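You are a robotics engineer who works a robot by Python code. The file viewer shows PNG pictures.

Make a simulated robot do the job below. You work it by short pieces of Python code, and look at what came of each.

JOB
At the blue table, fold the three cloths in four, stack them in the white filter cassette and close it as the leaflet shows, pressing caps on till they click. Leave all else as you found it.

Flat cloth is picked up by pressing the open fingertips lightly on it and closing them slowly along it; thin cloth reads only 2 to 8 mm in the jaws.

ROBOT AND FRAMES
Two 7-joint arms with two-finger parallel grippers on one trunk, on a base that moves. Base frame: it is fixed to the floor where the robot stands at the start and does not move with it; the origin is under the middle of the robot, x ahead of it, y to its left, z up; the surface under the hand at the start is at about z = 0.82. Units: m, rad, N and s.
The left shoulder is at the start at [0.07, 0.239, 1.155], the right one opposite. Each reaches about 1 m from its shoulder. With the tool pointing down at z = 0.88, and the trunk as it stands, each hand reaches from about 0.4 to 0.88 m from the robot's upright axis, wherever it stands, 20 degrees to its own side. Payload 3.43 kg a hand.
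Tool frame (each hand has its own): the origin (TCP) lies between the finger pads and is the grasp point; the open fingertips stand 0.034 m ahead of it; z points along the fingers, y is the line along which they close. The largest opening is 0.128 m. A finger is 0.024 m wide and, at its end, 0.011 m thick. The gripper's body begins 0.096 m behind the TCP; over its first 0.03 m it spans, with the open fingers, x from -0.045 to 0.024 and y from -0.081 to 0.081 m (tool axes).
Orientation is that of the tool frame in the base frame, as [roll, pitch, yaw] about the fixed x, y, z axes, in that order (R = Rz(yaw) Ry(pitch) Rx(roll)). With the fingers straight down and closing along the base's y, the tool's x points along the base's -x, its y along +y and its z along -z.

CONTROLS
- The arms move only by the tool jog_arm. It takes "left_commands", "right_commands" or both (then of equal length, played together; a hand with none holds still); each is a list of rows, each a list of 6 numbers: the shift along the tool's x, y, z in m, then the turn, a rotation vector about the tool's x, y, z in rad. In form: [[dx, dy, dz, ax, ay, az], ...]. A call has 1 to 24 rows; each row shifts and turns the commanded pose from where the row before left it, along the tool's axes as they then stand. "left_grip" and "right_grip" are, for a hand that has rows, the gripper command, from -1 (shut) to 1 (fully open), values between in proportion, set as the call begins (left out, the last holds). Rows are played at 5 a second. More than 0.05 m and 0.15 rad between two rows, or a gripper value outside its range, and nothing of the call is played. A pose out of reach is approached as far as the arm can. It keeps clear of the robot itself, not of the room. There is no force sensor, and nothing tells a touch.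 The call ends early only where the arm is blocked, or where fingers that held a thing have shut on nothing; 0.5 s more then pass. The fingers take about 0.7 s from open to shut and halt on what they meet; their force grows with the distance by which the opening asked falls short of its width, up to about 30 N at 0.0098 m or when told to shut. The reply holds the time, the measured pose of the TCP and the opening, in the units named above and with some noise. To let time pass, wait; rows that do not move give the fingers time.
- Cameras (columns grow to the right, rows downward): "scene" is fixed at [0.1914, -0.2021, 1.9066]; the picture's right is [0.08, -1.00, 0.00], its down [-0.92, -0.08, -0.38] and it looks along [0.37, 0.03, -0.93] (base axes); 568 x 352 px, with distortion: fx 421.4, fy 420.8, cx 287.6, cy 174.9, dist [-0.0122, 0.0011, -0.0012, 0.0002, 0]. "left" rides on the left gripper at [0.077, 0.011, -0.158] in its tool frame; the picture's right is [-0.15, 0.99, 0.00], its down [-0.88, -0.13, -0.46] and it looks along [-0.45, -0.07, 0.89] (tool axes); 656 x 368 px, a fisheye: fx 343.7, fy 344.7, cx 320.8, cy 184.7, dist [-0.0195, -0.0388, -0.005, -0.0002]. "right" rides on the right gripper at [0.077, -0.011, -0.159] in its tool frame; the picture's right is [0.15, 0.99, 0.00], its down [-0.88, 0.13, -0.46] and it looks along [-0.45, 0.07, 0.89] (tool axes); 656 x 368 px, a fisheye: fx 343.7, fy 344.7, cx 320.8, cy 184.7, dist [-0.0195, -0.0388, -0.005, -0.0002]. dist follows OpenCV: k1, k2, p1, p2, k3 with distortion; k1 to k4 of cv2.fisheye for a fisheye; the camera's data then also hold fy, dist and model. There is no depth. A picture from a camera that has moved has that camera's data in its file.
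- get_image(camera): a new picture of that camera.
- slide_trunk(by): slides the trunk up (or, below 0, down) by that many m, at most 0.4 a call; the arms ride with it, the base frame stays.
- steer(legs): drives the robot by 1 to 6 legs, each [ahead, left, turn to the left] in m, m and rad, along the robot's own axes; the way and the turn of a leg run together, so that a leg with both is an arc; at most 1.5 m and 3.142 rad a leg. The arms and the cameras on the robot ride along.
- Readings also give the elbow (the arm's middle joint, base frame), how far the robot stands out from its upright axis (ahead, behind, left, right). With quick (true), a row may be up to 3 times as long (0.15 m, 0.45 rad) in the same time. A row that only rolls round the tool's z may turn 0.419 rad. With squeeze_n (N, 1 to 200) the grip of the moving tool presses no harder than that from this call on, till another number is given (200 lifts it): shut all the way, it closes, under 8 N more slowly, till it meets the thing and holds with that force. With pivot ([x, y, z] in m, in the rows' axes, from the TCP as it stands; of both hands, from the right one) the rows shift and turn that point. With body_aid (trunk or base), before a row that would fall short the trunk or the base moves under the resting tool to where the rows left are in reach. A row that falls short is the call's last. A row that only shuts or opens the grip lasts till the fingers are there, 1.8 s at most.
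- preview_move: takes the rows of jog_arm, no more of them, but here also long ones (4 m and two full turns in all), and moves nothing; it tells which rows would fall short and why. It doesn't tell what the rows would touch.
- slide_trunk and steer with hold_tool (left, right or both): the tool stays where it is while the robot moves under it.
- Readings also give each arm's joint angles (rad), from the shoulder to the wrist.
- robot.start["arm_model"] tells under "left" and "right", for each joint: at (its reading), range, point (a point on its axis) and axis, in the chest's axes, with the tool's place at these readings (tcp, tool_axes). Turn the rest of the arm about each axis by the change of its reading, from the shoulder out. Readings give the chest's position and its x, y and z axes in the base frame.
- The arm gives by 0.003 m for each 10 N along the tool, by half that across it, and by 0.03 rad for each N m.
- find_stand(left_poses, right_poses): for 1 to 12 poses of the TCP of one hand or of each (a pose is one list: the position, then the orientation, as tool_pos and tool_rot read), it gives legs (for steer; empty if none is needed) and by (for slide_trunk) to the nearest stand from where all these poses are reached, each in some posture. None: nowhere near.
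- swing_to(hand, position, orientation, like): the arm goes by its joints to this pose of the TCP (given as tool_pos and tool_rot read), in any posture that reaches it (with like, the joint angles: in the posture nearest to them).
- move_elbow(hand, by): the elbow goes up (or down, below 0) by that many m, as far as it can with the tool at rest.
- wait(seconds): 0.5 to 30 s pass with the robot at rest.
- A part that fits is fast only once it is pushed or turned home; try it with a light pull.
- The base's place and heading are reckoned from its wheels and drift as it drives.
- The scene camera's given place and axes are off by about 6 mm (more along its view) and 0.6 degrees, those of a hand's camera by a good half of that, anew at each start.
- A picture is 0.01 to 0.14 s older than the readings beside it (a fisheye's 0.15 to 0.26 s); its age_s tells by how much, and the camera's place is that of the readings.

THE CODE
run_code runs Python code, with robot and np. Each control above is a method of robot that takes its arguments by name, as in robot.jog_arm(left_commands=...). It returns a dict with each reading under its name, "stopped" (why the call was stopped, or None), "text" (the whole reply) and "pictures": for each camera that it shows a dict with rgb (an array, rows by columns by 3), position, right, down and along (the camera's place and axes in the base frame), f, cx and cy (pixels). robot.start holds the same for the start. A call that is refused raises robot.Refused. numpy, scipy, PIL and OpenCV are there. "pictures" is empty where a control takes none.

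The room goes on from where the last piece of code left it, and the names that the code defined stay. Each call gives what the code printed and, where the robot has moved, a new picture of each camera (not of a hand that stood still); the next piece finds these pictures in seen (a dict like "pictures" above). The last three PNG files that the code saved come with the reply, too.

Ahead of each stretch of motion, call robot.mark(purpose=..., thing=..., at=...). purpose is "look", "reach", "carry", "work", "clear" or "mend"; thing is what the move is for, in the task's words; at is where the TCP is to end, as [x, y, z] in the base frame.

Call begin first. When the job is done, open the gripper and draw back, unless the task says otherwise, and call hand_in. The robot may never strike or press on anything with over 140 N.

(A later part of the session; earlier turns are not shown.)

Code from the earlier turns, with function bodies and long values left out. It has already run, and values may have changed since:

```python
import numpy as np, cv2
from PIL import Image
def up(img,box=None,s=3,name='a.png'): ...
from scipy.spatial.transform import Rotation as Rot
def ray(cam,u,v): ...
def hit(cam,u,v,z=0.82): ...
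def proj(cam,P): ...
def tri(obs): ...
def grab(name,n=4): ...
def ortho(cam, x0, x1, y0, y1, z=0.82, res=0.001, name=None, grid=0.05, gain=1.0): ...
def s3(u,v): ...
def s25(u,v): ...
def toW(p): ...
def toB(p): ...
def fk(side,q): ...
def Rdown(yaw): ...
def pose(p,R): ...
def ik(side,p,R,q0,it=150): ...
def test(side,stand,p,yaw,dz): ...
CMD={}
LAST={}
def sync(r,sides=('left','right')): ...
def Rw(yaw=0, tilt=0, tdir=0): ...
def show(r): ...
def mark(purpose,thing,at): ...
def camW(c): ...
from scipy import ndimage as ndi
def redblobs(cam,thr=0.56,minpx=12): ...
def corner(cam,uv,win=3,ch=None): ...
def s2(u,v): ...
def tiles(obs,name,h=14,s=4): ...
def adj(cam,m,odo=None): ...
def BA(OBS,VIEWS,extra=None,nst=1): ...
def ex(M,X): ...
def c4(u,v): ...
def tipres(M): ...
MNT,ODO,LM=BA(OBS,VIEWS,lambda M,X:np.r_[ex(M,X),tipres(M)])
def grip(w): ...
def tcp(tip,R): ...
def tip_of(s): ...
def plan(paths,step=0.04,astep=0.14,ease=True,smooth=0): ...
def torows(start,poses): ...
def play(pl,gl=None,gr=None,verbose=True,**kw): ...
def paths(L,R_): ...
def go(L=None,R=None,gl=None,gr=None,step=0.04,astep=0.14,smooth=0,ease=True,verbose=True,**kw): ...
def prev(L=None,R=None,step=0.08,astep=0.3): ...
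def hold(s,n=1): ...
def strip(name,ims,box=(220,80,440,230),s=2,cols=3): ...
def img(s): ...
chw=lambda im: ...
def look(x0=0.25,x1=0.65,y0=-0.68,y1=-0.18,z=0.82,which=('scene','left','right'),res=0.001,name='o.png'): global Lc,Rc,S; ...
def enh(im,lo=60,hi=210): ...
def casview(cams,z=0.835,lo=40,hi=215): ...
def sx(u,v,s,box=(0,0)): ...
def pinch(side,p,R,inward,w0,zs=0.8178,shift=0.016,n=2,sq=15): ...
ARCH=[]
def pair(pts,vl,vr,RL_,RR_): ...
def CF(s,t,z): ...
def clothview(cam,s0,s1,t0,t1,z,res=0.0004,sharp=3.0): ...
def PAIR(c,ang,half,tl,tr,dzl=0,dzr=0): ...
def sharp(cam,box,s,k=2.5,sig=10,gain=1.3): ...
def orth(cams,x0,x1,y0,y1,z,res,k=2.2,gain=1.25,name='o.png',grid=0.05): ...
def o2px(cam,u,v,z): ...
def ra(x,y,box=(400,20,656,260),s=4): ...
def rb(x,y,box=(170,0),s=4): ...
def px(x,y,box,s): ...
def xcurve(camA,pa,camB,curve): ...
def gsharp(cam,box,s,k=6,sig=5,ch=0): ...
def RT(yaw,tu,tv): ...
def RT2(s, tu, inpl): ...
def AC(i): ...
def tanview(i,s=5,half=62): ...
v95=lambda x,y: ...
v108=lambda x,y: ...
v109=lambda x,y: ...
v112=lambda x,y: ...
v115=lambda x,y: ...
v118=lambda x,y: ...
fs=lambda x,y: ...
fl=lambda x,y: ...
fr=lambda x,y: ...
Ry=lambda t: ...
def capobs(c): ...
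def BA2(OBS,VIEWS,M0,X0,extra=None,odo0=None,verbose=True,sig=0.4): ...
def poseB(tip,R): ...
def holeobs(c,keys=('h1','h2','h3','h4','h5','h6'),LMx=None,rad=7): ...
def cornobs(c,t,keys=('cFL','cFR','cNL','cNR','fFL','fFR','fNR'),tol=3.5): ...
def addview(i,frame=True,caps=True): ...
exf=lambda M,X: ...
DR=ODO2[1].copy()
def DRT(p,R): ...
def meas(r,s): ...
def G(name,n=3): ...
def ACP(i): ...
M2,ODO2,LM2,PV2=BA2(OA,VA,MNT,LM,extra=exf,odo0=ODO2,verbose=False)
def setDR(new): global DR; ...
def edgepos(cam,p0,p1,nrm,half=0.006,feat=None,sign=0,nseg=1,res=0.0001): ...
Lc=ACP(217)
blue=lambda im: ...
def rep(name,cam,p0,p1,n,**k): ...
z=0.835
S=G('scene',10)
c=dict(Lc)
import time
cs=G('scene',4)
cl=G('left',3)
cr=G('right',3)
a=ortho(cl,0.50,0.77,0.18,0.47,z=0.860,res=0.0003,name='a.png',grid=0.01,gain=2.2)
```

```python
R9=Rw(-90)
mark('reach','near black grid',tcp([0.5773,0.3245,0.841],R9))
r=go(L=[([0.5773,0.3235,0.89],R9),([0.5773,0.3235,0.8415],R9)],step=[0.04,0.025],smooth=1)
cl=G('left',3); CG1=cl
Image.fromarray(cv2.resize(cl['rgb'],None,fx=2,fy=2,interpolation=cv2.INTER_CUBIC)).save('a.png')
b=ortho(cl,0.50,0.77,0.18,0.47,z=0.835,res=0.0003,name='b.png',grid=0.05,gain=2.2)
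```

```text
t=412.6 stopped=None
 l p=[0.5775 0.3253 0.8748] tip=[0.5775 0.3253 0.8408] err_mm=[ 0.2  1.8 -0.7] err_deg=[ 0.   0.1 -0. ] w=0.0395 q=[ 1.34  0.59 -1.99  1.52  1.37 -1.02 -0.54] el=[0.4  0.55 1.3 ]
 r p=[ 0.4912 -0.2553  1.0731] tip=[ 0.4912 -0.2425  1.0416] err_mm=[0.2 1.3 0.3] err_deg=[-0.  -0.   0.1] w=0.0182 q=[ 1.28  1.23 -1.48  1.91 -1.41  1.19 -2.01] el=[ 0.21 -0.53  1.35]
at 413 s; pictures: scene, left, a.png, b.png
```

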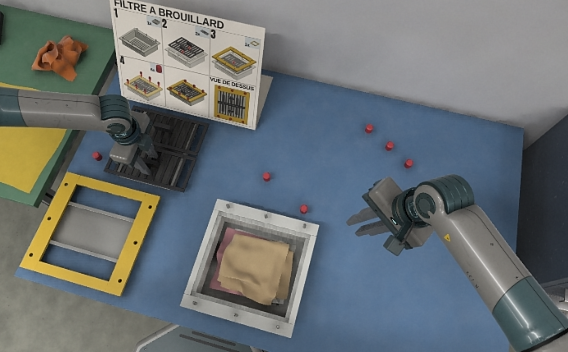

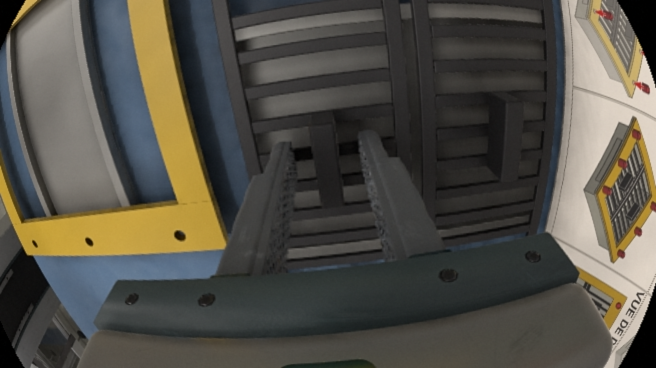

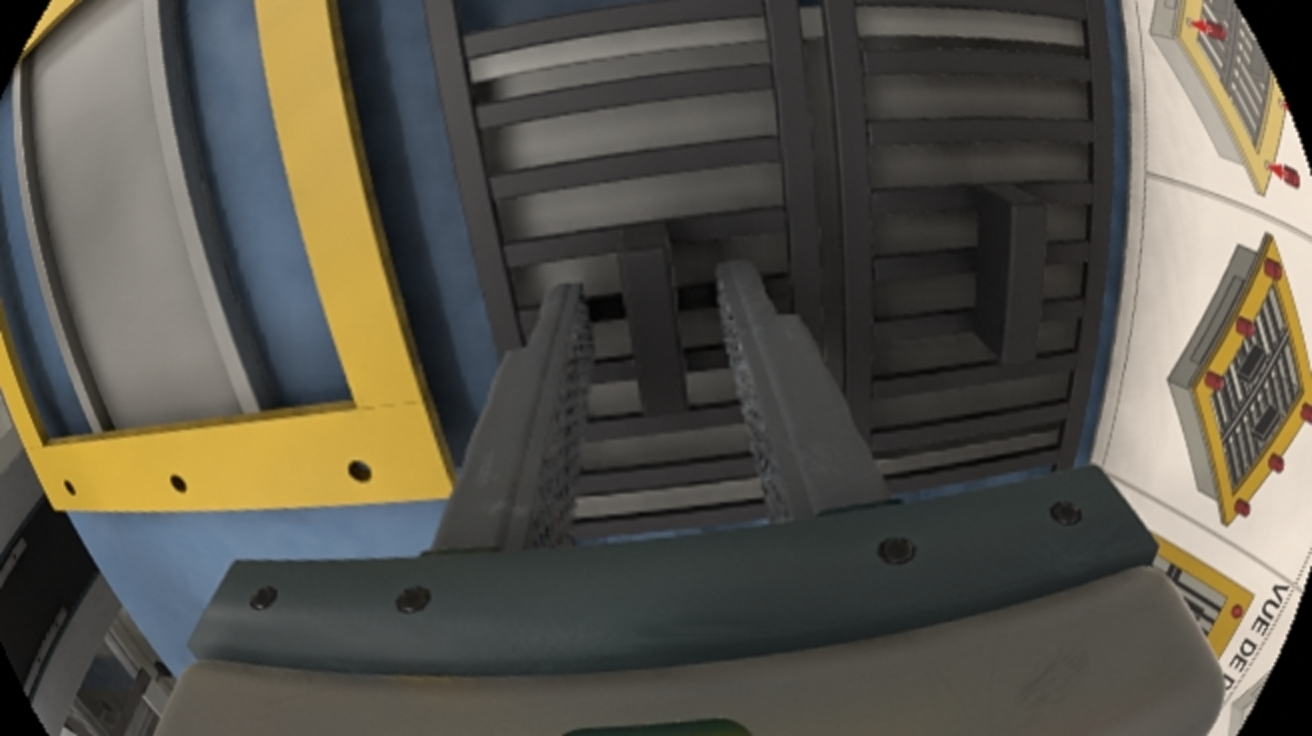

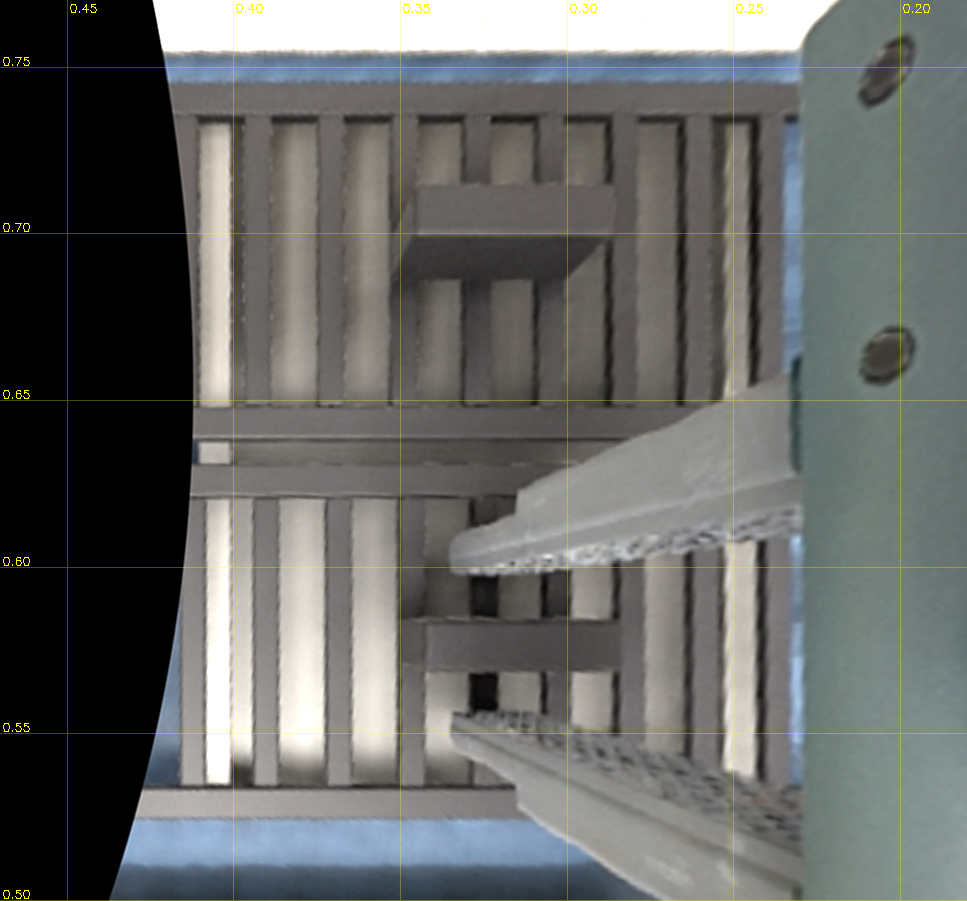

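```python
r=play({'left':hold('left',1)},gl=0.0,squeeze_n=200)
P_G1=meas(r,'left')
cl=G('left',3); CG1b=cl
Image.fromarray(cv2.resize(cl['rgb'],None,fx=2,fy=2,interpolation=cv2.INTER_CUBIC)).save('a.png')
b=ortho(cl,0.50,0.77,0.18,0.47,z=0.835,res=0.0003,name='b.png',grid=0.05,gain=2.2)
```

```text
t=413.2 stopped=None
 l p=[0.5776 0.3257 0.8749] tip=[0.5774 0.3257 0.8409] err_mm=[ 0.3  2.2 -0.6] err_deg=[ 0.1  0.2 -0. ] w=0.0133 q=[ 1.34  0.59 -1.99  1.52  1.37 -1.02 -0.54] el=[0.4  0.55 1.3 ]
 r p=[ 0.4912 -0.2553  1.073 ] tip=[ 0.4912 -0.2425  1.0415] err_mm=[0.2 1.3 0.2] err_deg=[-0.  -0.   0.1] w=0.0182 q=[ 1.28  1.23 -1.48  1.91 -1.41  1.19 -2.01] el=[ 0.21 -0.53  1.35]
at 413 s; pictures: scene, left, a.png, b.png
```

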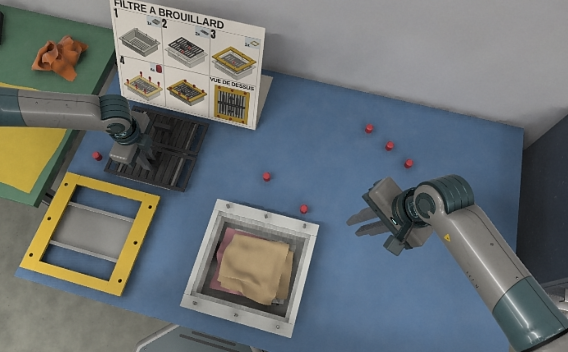

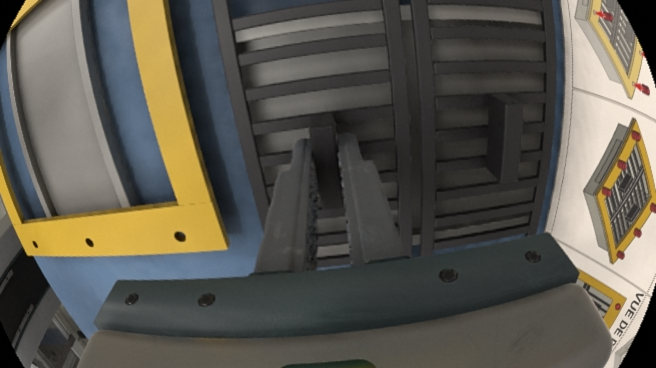

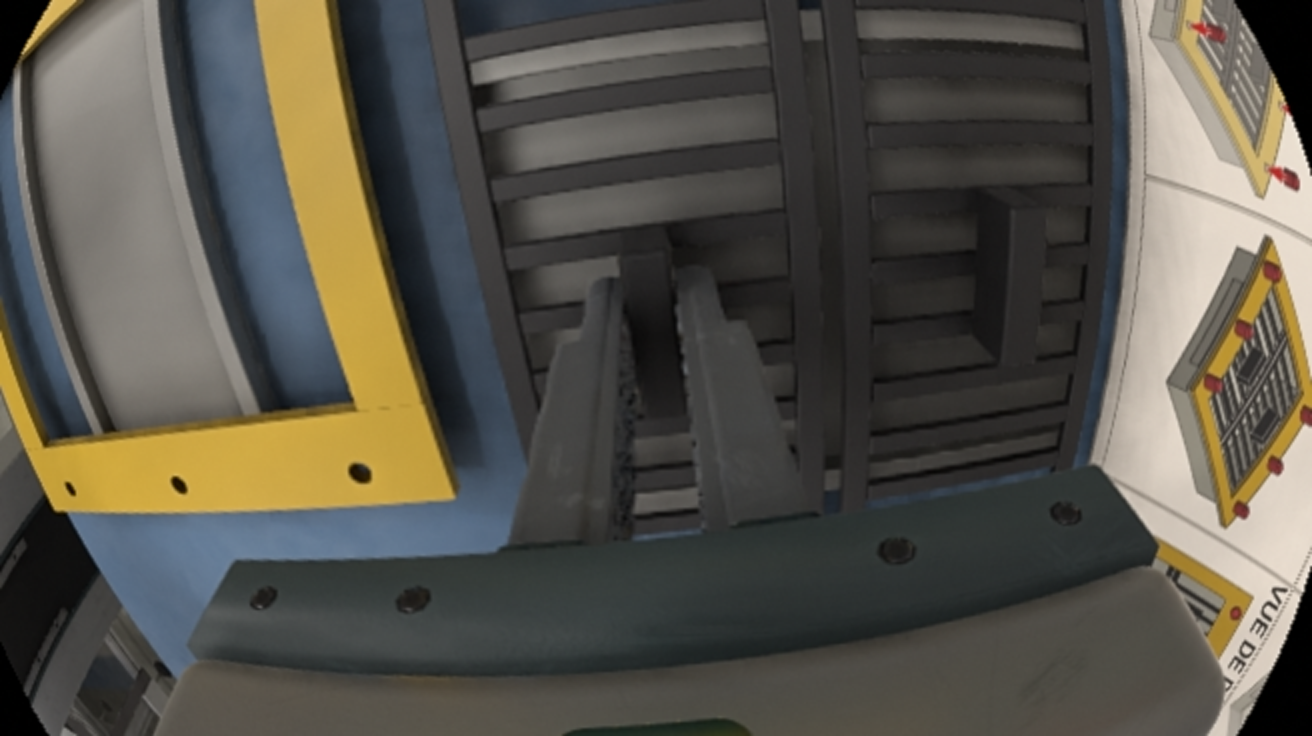

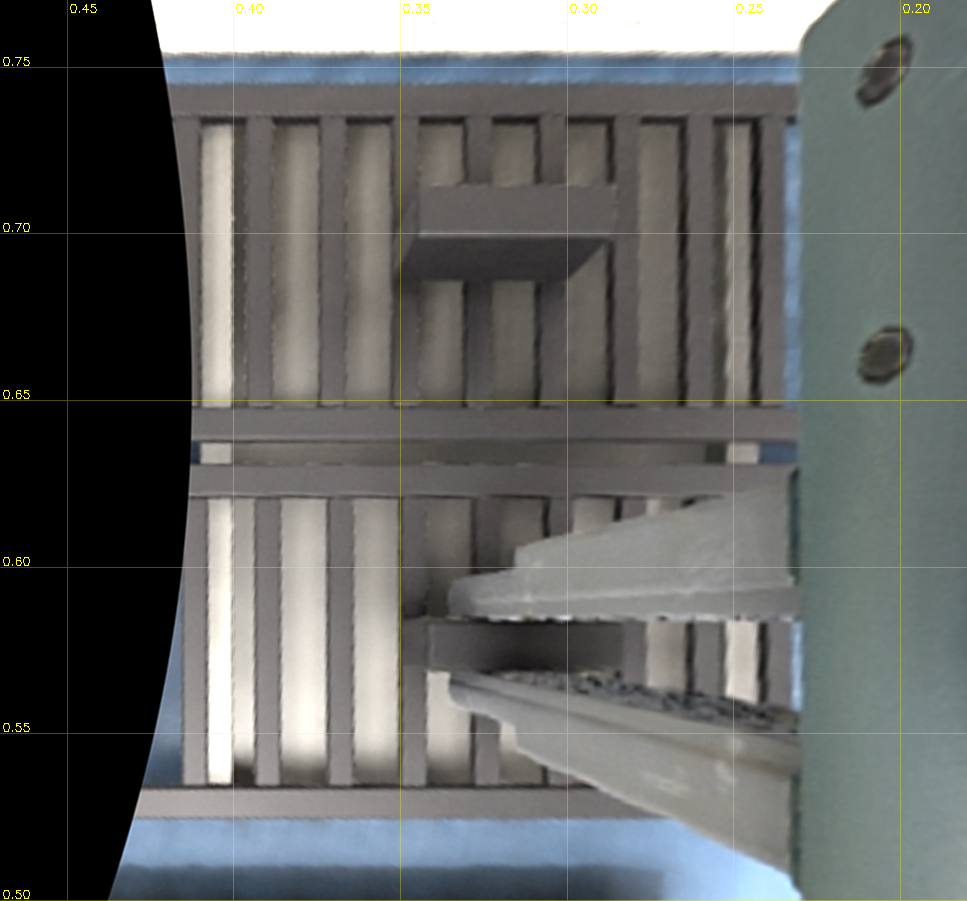

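```python
mark('carry','near black grid',tcp([0.3254,-0.033,0.889],R9))
pp=[([0.5773,0.3235,0.875],R9),([0.555,0.29,0.945],R9),([0.37,0.03,0.965],R9),([0.3254,-0.0345,0.945],R9)]
r=prev(L=pp)
if 'short' not in r['text'].lower() or 'none' in r['text'].lower() or True: pass
```

```text
every row is in reach
at 413 s; pictures: scene
```

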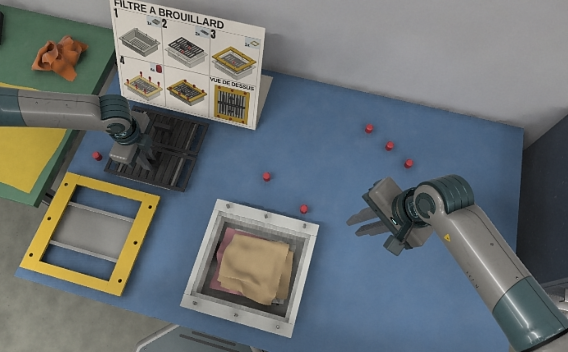

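```python
r=go(L=pp,step=[0.02,0.04,0.04,0.035],smooth=2)
time.sleep(0.3)
cl=G('left',3); cs=G('scene',4); cr=G('right',3); CG1c=cl
Image.fromarray(cv2.resize(cl['rgb'],None,fx=2,fy=2,interpolation=cv2.INTER_CUBIC)).save('a.png')
b=ortho(cl,0.22,0.54,-0.19,0.13,z=0.8836,res=0.0003,name='b.png',grid=0.05,gain=1.2)
Image.fromarray(cv2.resize(cr['rgb'],None,fx=2,fy=2,interpolation=cv2.INTER_CUBIC)).save('c.png')
```

```text
t=416.7 stopped=None
 l p=[ 0.3257 -0.0325  0.979 ] tip=[ 0.3256 -0.0325  0.945 ] err_mm=[0.3 2.  0. ] err_deg=[-0.1  0.1  0.1] w=0.0133 q=[ 1.37 -0.09 -1.91  1.92  1.26 -1.35  0.52] el=[0.45 0.27 1.3 ]
 r p=[ 0.4911 -0.256   1.0728] tip=[ 0.491  -0.2432  1.0413] err_mm=[-0.   0.7  0. ] err_deg=[-0.  -0.   0.1] w=0.0182 q=[ 1.28  1.22 -1.48  1.91 -1.41  1.19 -2.  ] el=[ 0.21 -0.53  1.35]
at 417 s; pictures: scene, left, a.png, b.png, c.png
```

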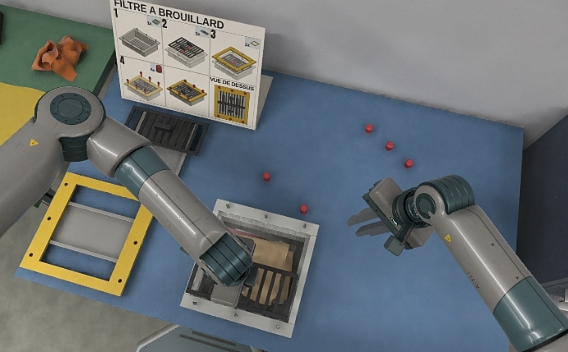

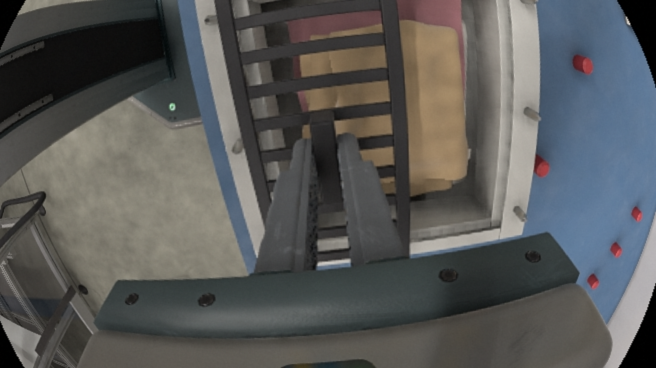

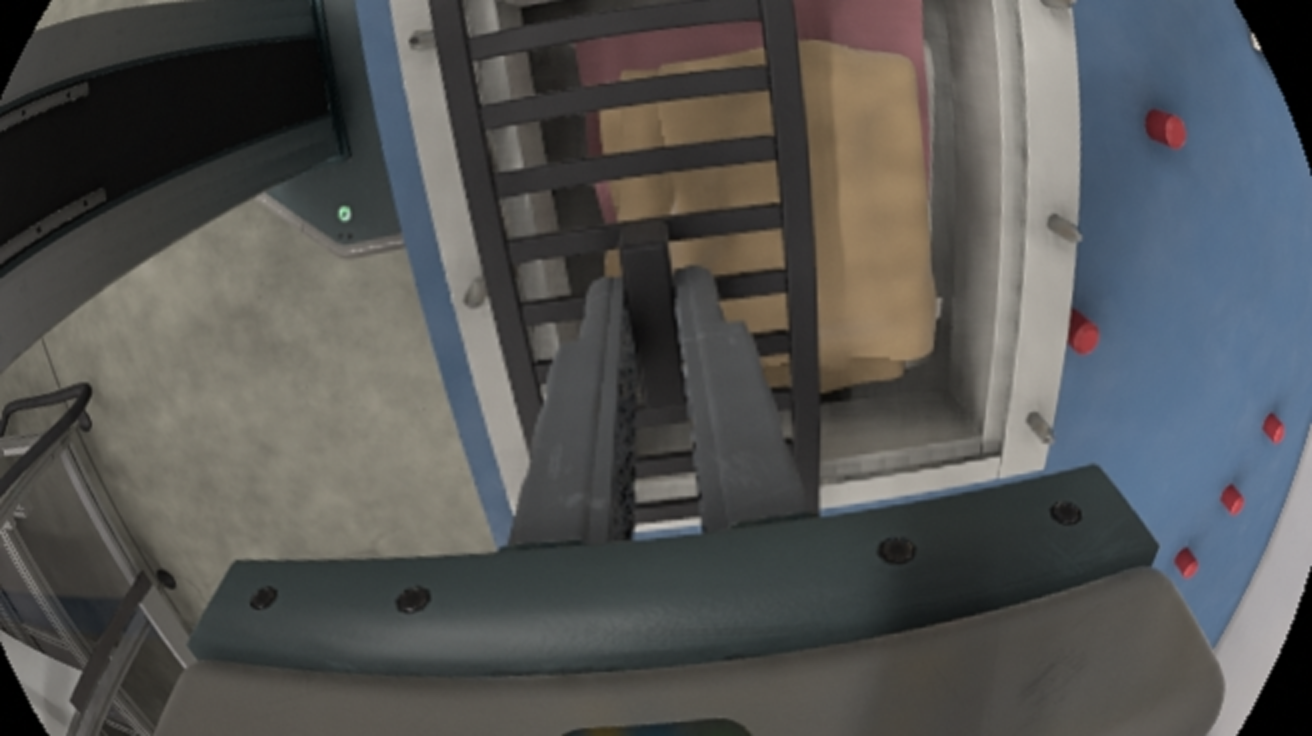

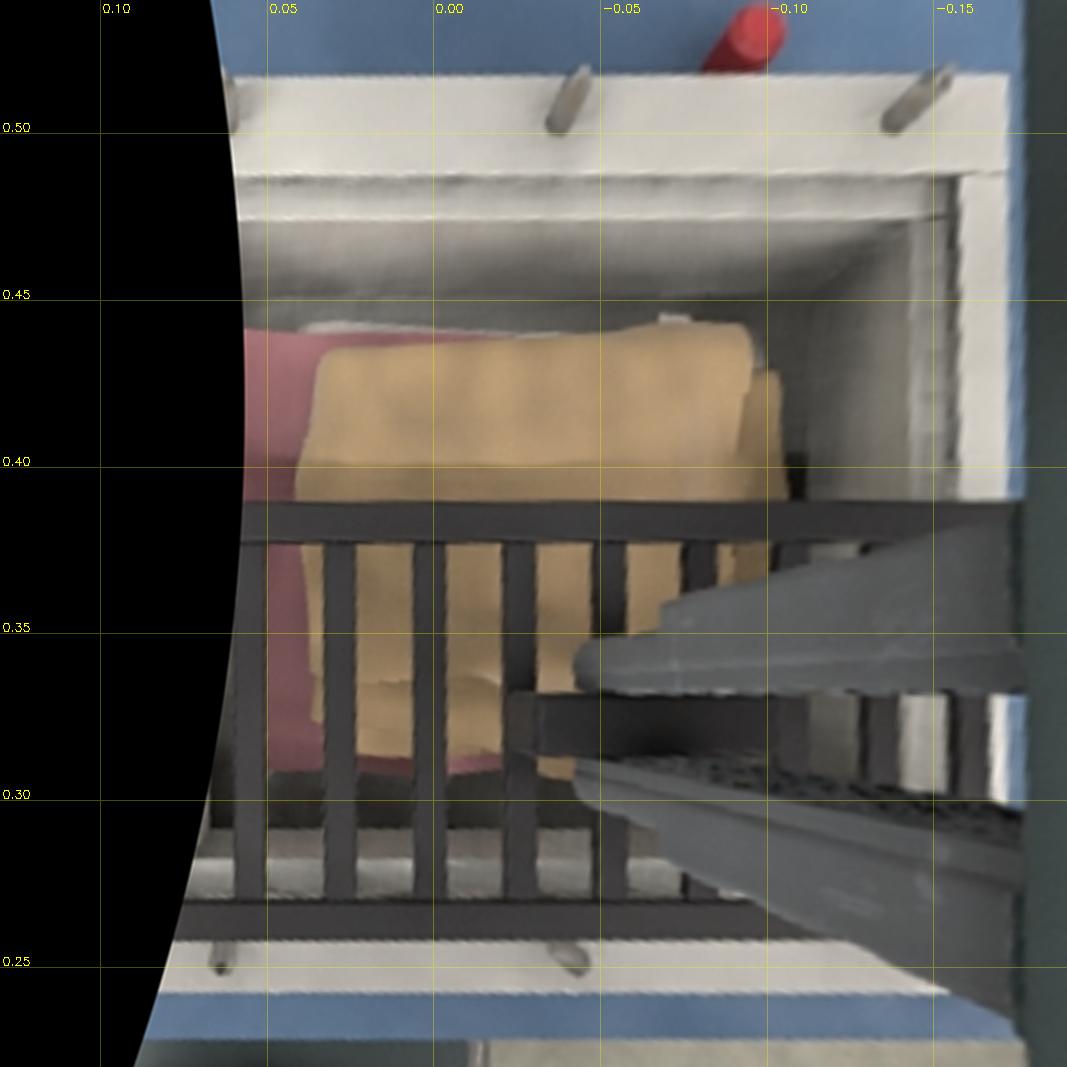

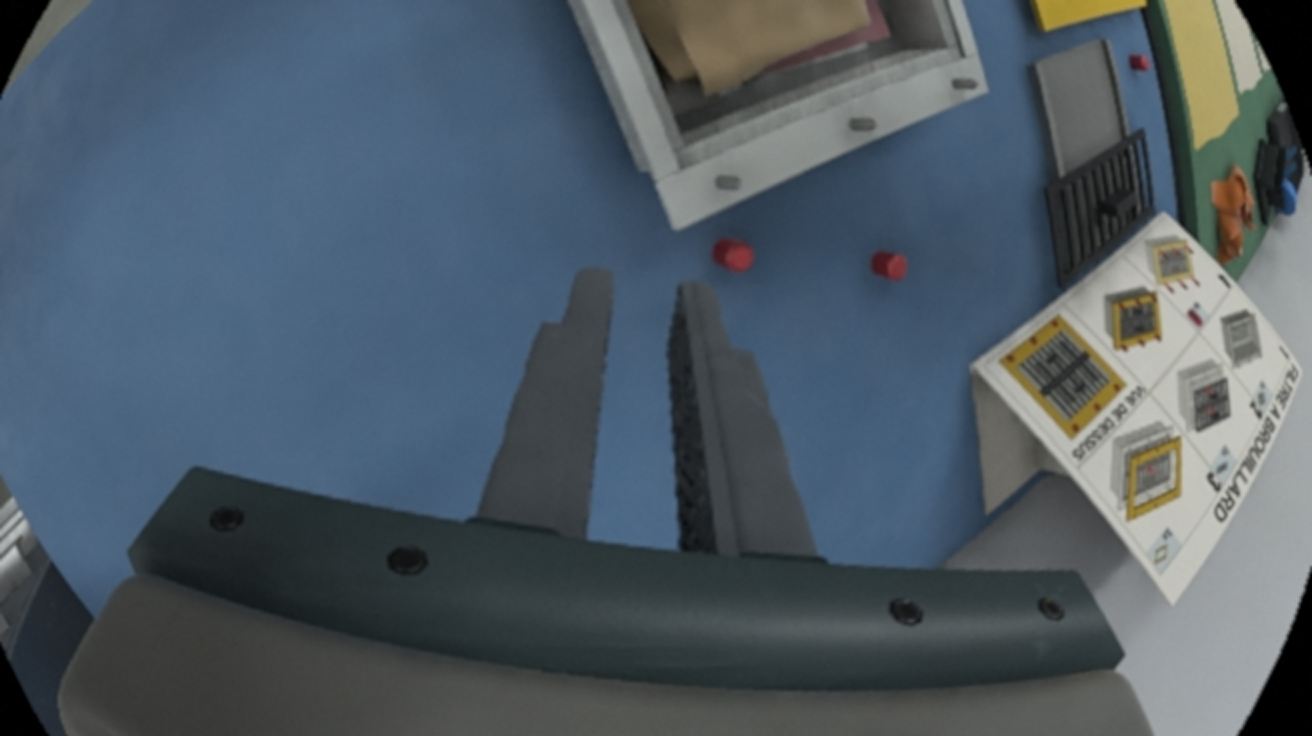

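```python
time.sleep(1.0)
cl=G('left',4); cs=G('scene',4); cr=G('right',4); CG1c=cl
Z=0.8836
def casedges(c,z=Z,vr=(-0.12,0.04),ur=(0.40,0.48)):
    o={}
    o['far_out']=0.5173+edgepos(c,[0.5173,vr[0],z],[0.5173,vr[1],z],[1,0,0],nseg=4)
    o['far_reb']=0.4875+edgepos(c,[0.4875,vr[0],z],[0.4875,vr[1],z],[1,0,0],half=0.004,sign=1,nseg=4)
    o['near_out']=0.2416+edgepos(c,[0.2416,vr[0],z],[0.2416,vr[1],z],[1,0,0],nseg=4)
    o['right_out']=-0.169+edgepos(c,[ur[0],-0.169,z],[ur[1],-0.169,z],[0,1,0],half=0.005,sign=1,nseg=3)
    o['right_reb']=-0.1545+edgepos(c,[ur[0],-0.1545,z],[ur[1],-0.1545,z],[0,1,0],half=0.006,sign=-1,nseg=3)
    o['left_out']=0.101+edgepos(c,[ur[0],0.101,z],[ur[1],0.101,z],[0,1,0],half=0.005,sign=-1,nseg=3)
    return o
for n,c in (('L',cl),('S',cs),('R',cr)):
    print(n,c['position'].round(4))
    for k,v in casedges(c,ur=(0.45,0.485) if n=='R' else (0.40,0.48)).items(): print('  ',k,v.round(4))
b=ortho(cl,0.22,0.54,-0.19,0.13,z=0.8836,res=0.0003,name='a.png',grid=0.05,gain=1.2)
b=ortho(cs,0.22,0.54,-0.19,0.13,z=0.8836,res=0.0003,name='b.png',grid=0.05,gain=1.2)
b=ortho(cr,0.22,0.54,-0.19,0.13,z=0.8836,res=0.0003,name='c.png',grid=0.05,gain=1.2)
r=robot.get_image(camera='left'); print(r['text'][:1500])
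```

```text
L [0.3333 0.0468 1.1384]
code155:16: RuntimeWarning: invalid value encountered in scalar divide
  out.append(float((d*w).sum()/w.sum()))
   far_out [0.5178 0.5176 0.5174 0.5173]
   far_reb [0.4878 0.4876 0.4875 0.4873]
   near_out [0.2421 0.2422 0.2422 0.2423]
   right_out [-0.1722 -0.1723 -0.1724]
   right_reb [-0.1576 -0.1577 -0.1576]
   left_out [nan nan nan]
S [ 0.2231 -0.1642  1.9107]
   far_out [0.517  0.5171 0.5171 0.5172]
   far_reb [0.4878 0.4876 0.4881 0.4879]
   near_out [0.241  0.2411 0.2412 0.2411]
   right_out [-0.1692 -0.1693 -0.1695]
   right_reb [-0.1547 -0.1548 -0.1546]
   left_out [0.1031 0.0994 0.0995]
R [ 0.4191 -0.2891  1.2293]
   far_out [0.5184 0.5182 0.5183 0.5182]
   far_reb [0.4887 0.4887 0.4883 0.4886]
   near_out [nan nan nan nan]
   right_out [-0.1697 -0.1698 -0.1702]
   right_reb [-0.155  -0.1552 -0.1549]
   left_out [0.1006 0.1007 0.1007]
taken
at 417 s; pictures: a.png, b.png, c.png
```

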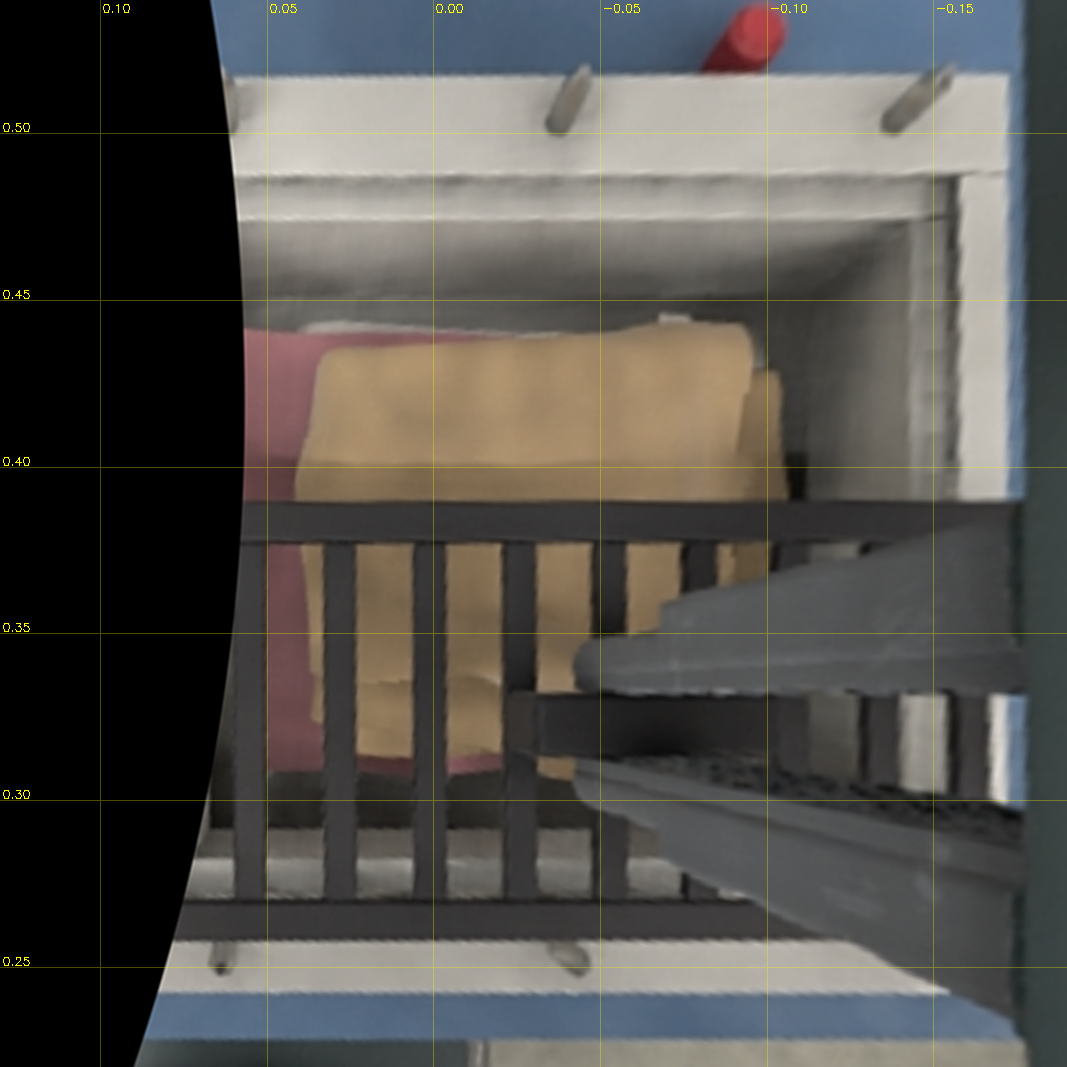

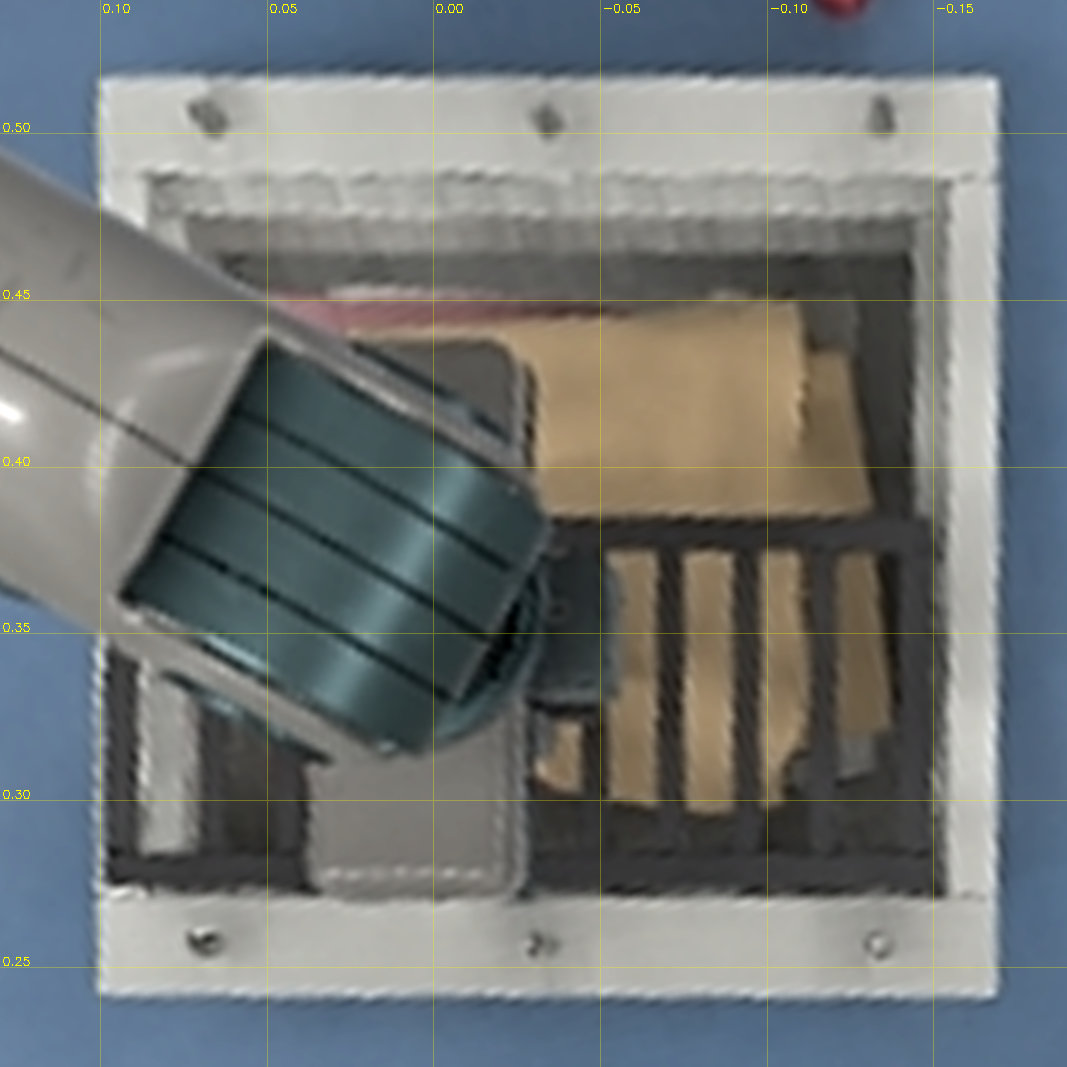

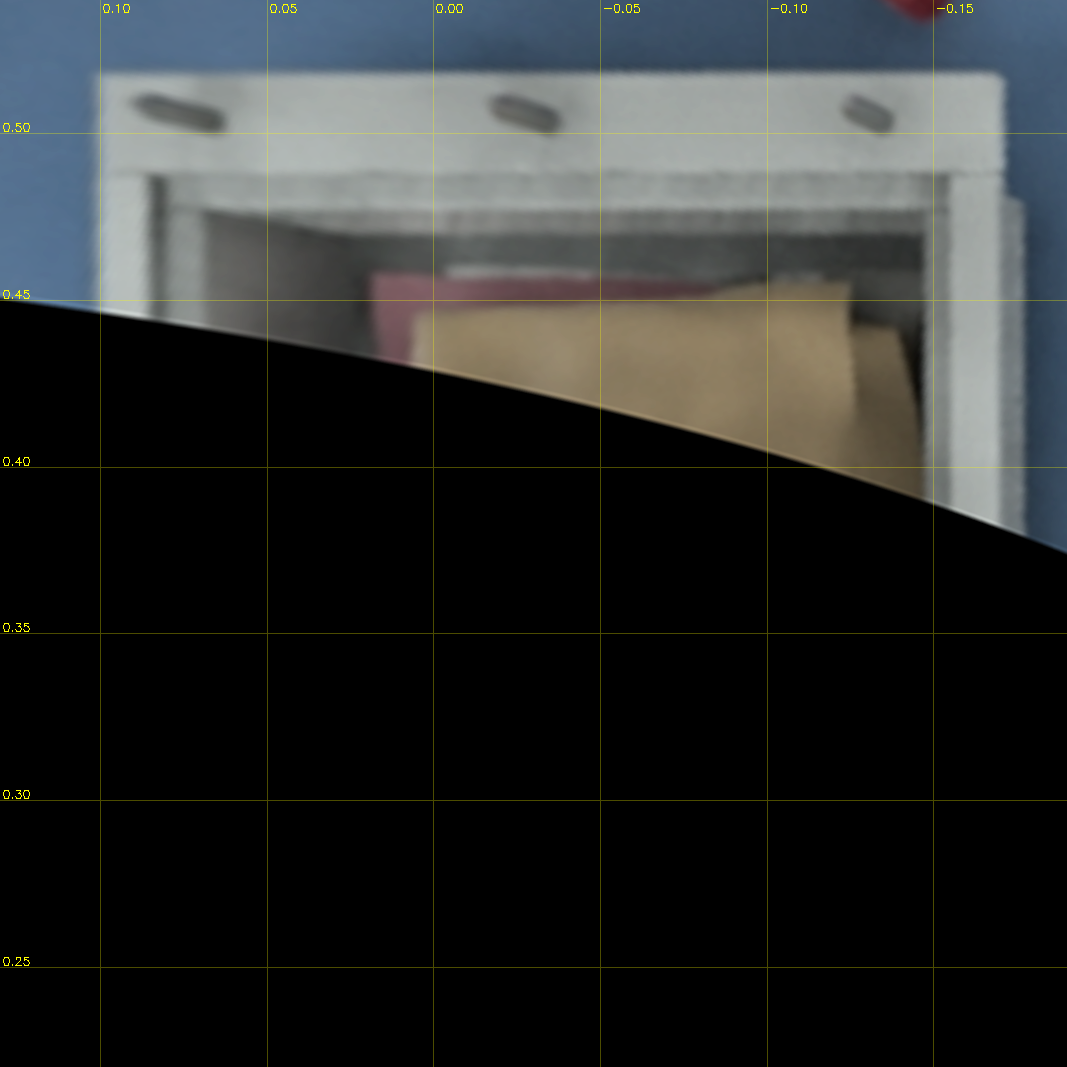

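```python
zt=0.835+(0.945-0.8409)
print(zt)
e_r=-0.152+edgepos(cs,[0.29,-0.152,zt],[0.36,-0.152,zt],[0,1,0],half=0.005,sign=-1,nseg=3)
e_l=0.085+edgepos(cs,[0.28,0.085,zt],[0.305,0.085,zt],[0,1,0],half=0.005,sign=1,nseg=2)
e_li=0.076+edgepos(cs,[0.285,0.076,zt],[0.315,0.076,zt],[0,1,0],half=0.005,sign=-1,nseg=2)
print(e_r.round(4),e_l.round(4),e_li.round(4))
ortho(cs,0.24,0.40,-0.18,0.12,z=zt,res=0.00025,name='a.png',grid=0.01,gain=1.3)
def bars(c,z,u0,u1,v0,v1,res=0.0001):
    vs=np.arange(v0,v1,res); us=np.linspace(u0,u1,30)
    P=np.stack(np.broadcast_arrays(us[:,None],vs[None,:],z),-1); uv=proj(c,P).astype(np.float32)
    V=cv2.remap(c['rgb'].astype(np.float32).mean(2),uv[...,0],uv[...,1],cv2.INTER_CUBIC).mean(0)
    g=np.gradient(ndi.gaussian_filter1d(V,4))
    from scipy.signal import find_peaks
    a=find_peaks(g,height=0.25*g.max(),distance=60)[0]; b=find_peaks(-g,height=0.25*(-g).max(),distance=60)[0]
    return vs[b].round(4),vs[a].round(4)   # bright->dark (bar's -v edge), dark->bright (bar's +v edge)
print('CG1 (before grasp)',bars(CG1,0.835,0.545,0.56,0.34,0.41))
print('far view', bars(ARCH[[i for i,a in enumerate(ARCH) if a[0]=='left'][-5]][1],0.835,0.545,0.56,0.2,0.45) if 0 else '')
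print('held',bars(cl,zt,0.345,0.365,-0.02,0.052))
print('scene',bars(cs,zt,0.33,0.36,-0.145,-0.055))
```

```text
0.9390999999999999
[-0.1549 -0.1549 -0.1549] [0.0842 0.0846] [0.075  0.0748]
CG1 (before grasp) (array([0.3424, 0.3643, 0.3714, 0.3862, 0.4081]), array([0.3512, 0.3729, 0.3945, 0.4016, 0.4095]))
far view 
held (array([-0.014 ,  0.0072,  0.0283,  0.0397,  0.0494]), array([-0.0057,  0.0152,  0.0362]))
scene (array([-0.141 , -0.1234, -0.1018, -0.08  , -0.0583]), array([-0.136 , -0.1136, -0.0936, -0.0722]))
at 417 s; pictures: a.png
```

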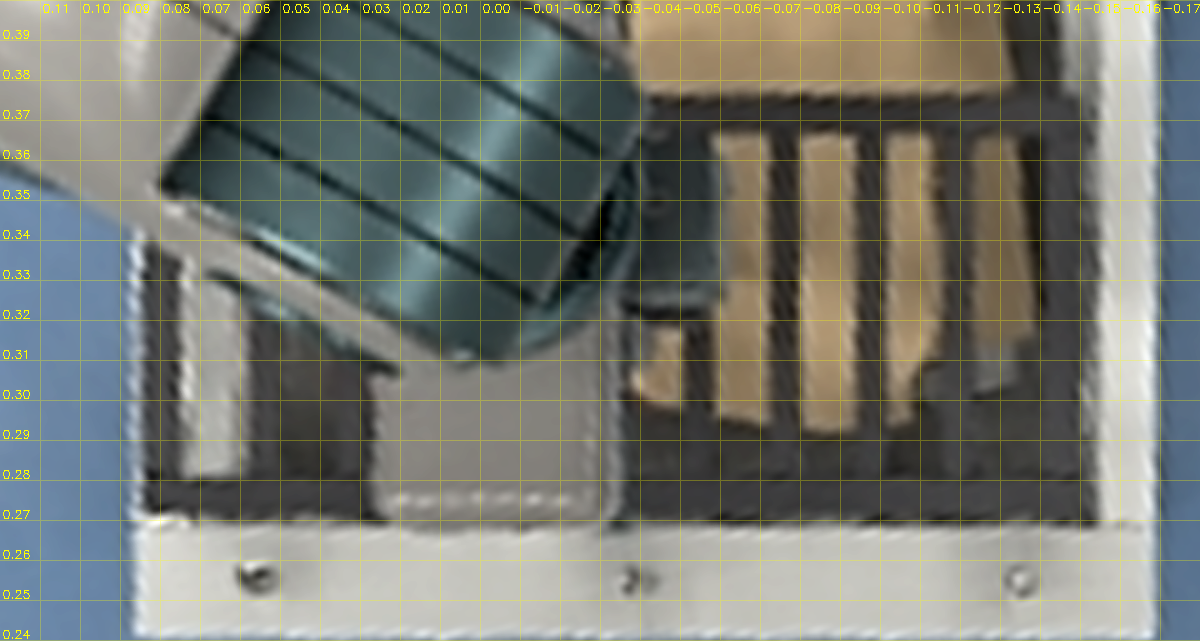

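```python
A=CG1b['rgb'].astype(float).mean(2); B=cl['rgb'].astype(float).mean(2)
im=np.stack([np.clip(A*2.2,0,255),np.clip(B*2.2,0,255),np.clip(B*2.2,0,255)],-1).astype(np.uint8)
Image.fromarray(cv2.resize(im[0:290,190:450],None,fx=4,fy=4,interpolation=cv2.INTER_CUBIC)).save('a.png')
for c in (CG1,CG1b,cl): print(c['position'].round(4),c['along'].round(4),c['down'].round(4))
print(P_G1[0], MNT['L'].round(4), MNT['R'].round(4), DR)
c2=dict(CG1b); c2['rgb']=cl['rgb']
print(bars(CG1b,0.835,0.595,0.615,0.335,0.41)); print(bars(c2,0.835,0.595,0.615,0.335,0.41))
print(bars(CG1b,0.835,0.575,0.583,0.22,0.30)); print(bars(c2,0.835,0.575,0.583,0.22,0.30))
```

```text
[0.5855 0.404  1.0345] [-0.0659 -0.455  -0.8881] [-0.1228 -0.8795  0.4597]
[0.5857 0.4043 1.0345] [-0.0662 -0.4546 -0.8882] [-0.1222 -0.8798  0.4594]
[0.3333 0.0468 1.1384] [-0.0637 -0.4576 -0.8869] [-0.1216 -0.8785  0.462 ]
[0.57755246 0.32566391 0.8749    ] [-0.004  -0.0002 -0.0016 -0.0043  0.0043 -0.0065] [-0.0001  0.0011  0.0007  0.0037  0.0011 -0.0066] [ 0.00269296 -0.00032004 -0.00014739]
(array([0.3638, 0.3857, 0.4076]), array([0.3507, 0.3724, 0.394 , 0.4008]))
(array([0.3441, 0.3653, 0.3864, 0.3978, 0.4076]), array([0.3524, 0.3733, 0.3943]))
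(array([0.2321, 0.24  , 0.2522, 0.2617, 0.2761]), array([0.2299, 0.2429, 0.2545, 0.2644]))
(array([0.2378, 0.2591]), array([0.2342, 0.2483, 0.2688]))
at 417 s; pictures: a.png
```

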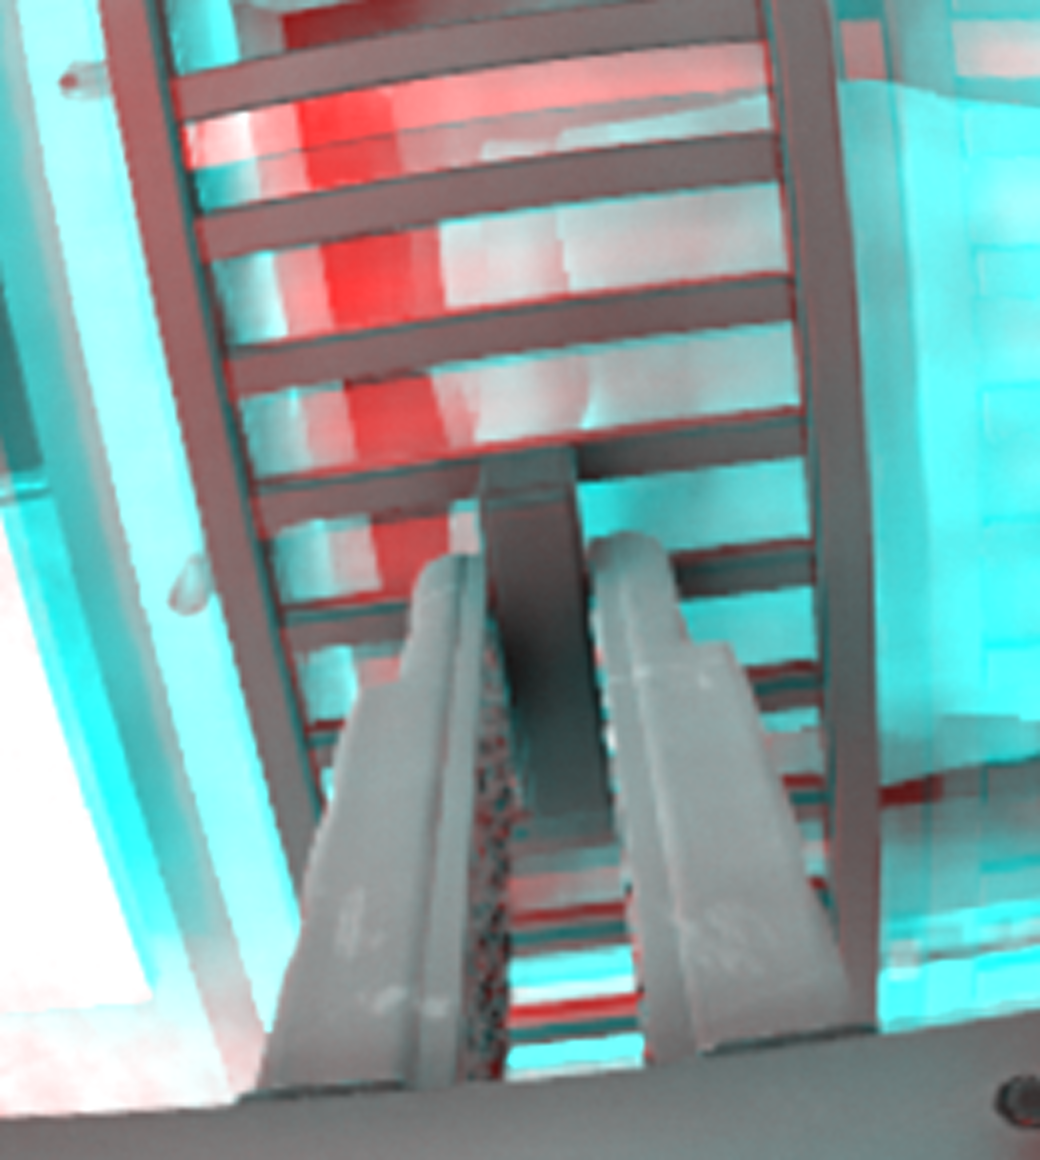

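```python
r=go(L=[([0.3257,-0.0372,0.9045],R9)],step=0.02)
time.sleep(0.5)
cl=G('left',4); cs=G('scene',4); CG1d=cl
Image.fromarray(cv2.resize(cl['rgb'],None,fx=2,fy=2,interpolation=cv2.INTER_CUBIC)).save('a.png')
b=ortho(cl,0.22,0.54,-0.19,0.13,z=0.8836,res=0.0003,name='b.png',grid=0.05,gain=1.2)
b=ortho(cs,0.22,0.54,-0.19,0.13,z=0.8836,res=0.0003,name='c.png',grid=0.05,gain=1.2)
for n,c in (('L',cl),('S',cs)):
    print(n,c['position'].round(4))
    for k,v in casedges(c).items(): print('  ',k,v.round(4))
zt=meas(r,'left')[0][2]-0.034-0.0122; print(zt)
print('held',bars(cl,zt,0.345,0.365,-0.025,0.045))
print('scene',bars(cs,zt,0.33,0.36,-0.16,-0.055))
print('L u edges',0.2725+edgepos(cl,[0.2725,-0.05,zt],[0.2725,0.04,zt],[1,0,0],sign=-1,nseg=3),0.379+edgepos(cl,[0.379,-0.05,zt],[0.379,0.03,zt],[1,0,0],sign=1,nseg=3))
```

```text
t=417.8 stopped=None
 l p=[ 0.3256 -0.0349  0.9389] tip=[ 0.3255 -0.0351  0.9049] err_mm=[-0.1  2.3  0.4] err_deg=[-0.2  0.1 -0. ] w=0.0133 q=[ 1.31 -0.1  -1.96  1.86  1.2  -1.31  0.49] el=[0.44 0.27 1.27]
 r p=[ 0.4912 -0.2556  1.073 ] tip=[ 0.4912 -0.2428  1.0415] err_mm=[0.1 1.  0.2] err_deg=[-0.  -0.   0.1] w=0.0182 q=[ 1.28  1.22 -1.48  1.91 -1.41  1.19 -2.  ] el=[ 0.21 -0.53  1.35]
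L [0.3336 0.0444 1.0983]
   far_out [0.5182 0.518  0.518  0.5179]
   far_reb [0.4882 0.4882 0.488  0.488 ]
   near_out [0.2441 0.2441 0.2442 0.2442]
   right_out [-0.1657 -0.1714 -0.167 ]
   right_reb [-0.1493 -0.1491 -0.1491]
   left_out [nan nan nan]
S [ 0.2231 -0.1642  1.9107]
   far_out [0.517  0.5171 0.5171 0.5172]
   far_reb [0.4877 0.4874 0.488  0.4879]
   near_out [0.2409 0.2411 0.2411 0.2411]
   right_out [-0.1692 -0.1693 -0.1695]
   right_reb [-0.1545 -0.1547 -0.1547]
   left_out [0.1016 0.1042 0.1001]
0.8926999999999999
held (array([-0.0188, -0.0117,  0.003 ,  0.0247,  0.0399]), array([-0.0101,  0.0115,  0.0331]))
scene (array([-0.1537, -0.1439, -0.1041, -0.0824, -0.0614]), array([-0.1351, -0.1101, -0.0963, -0.0745]))
L u edges [0.27226286 0.27230706 0.27231912] [0.37905479 0.37891207 0.37900857]
at 418 s; pictures: scene, left, a.png, b.png, c.png
```

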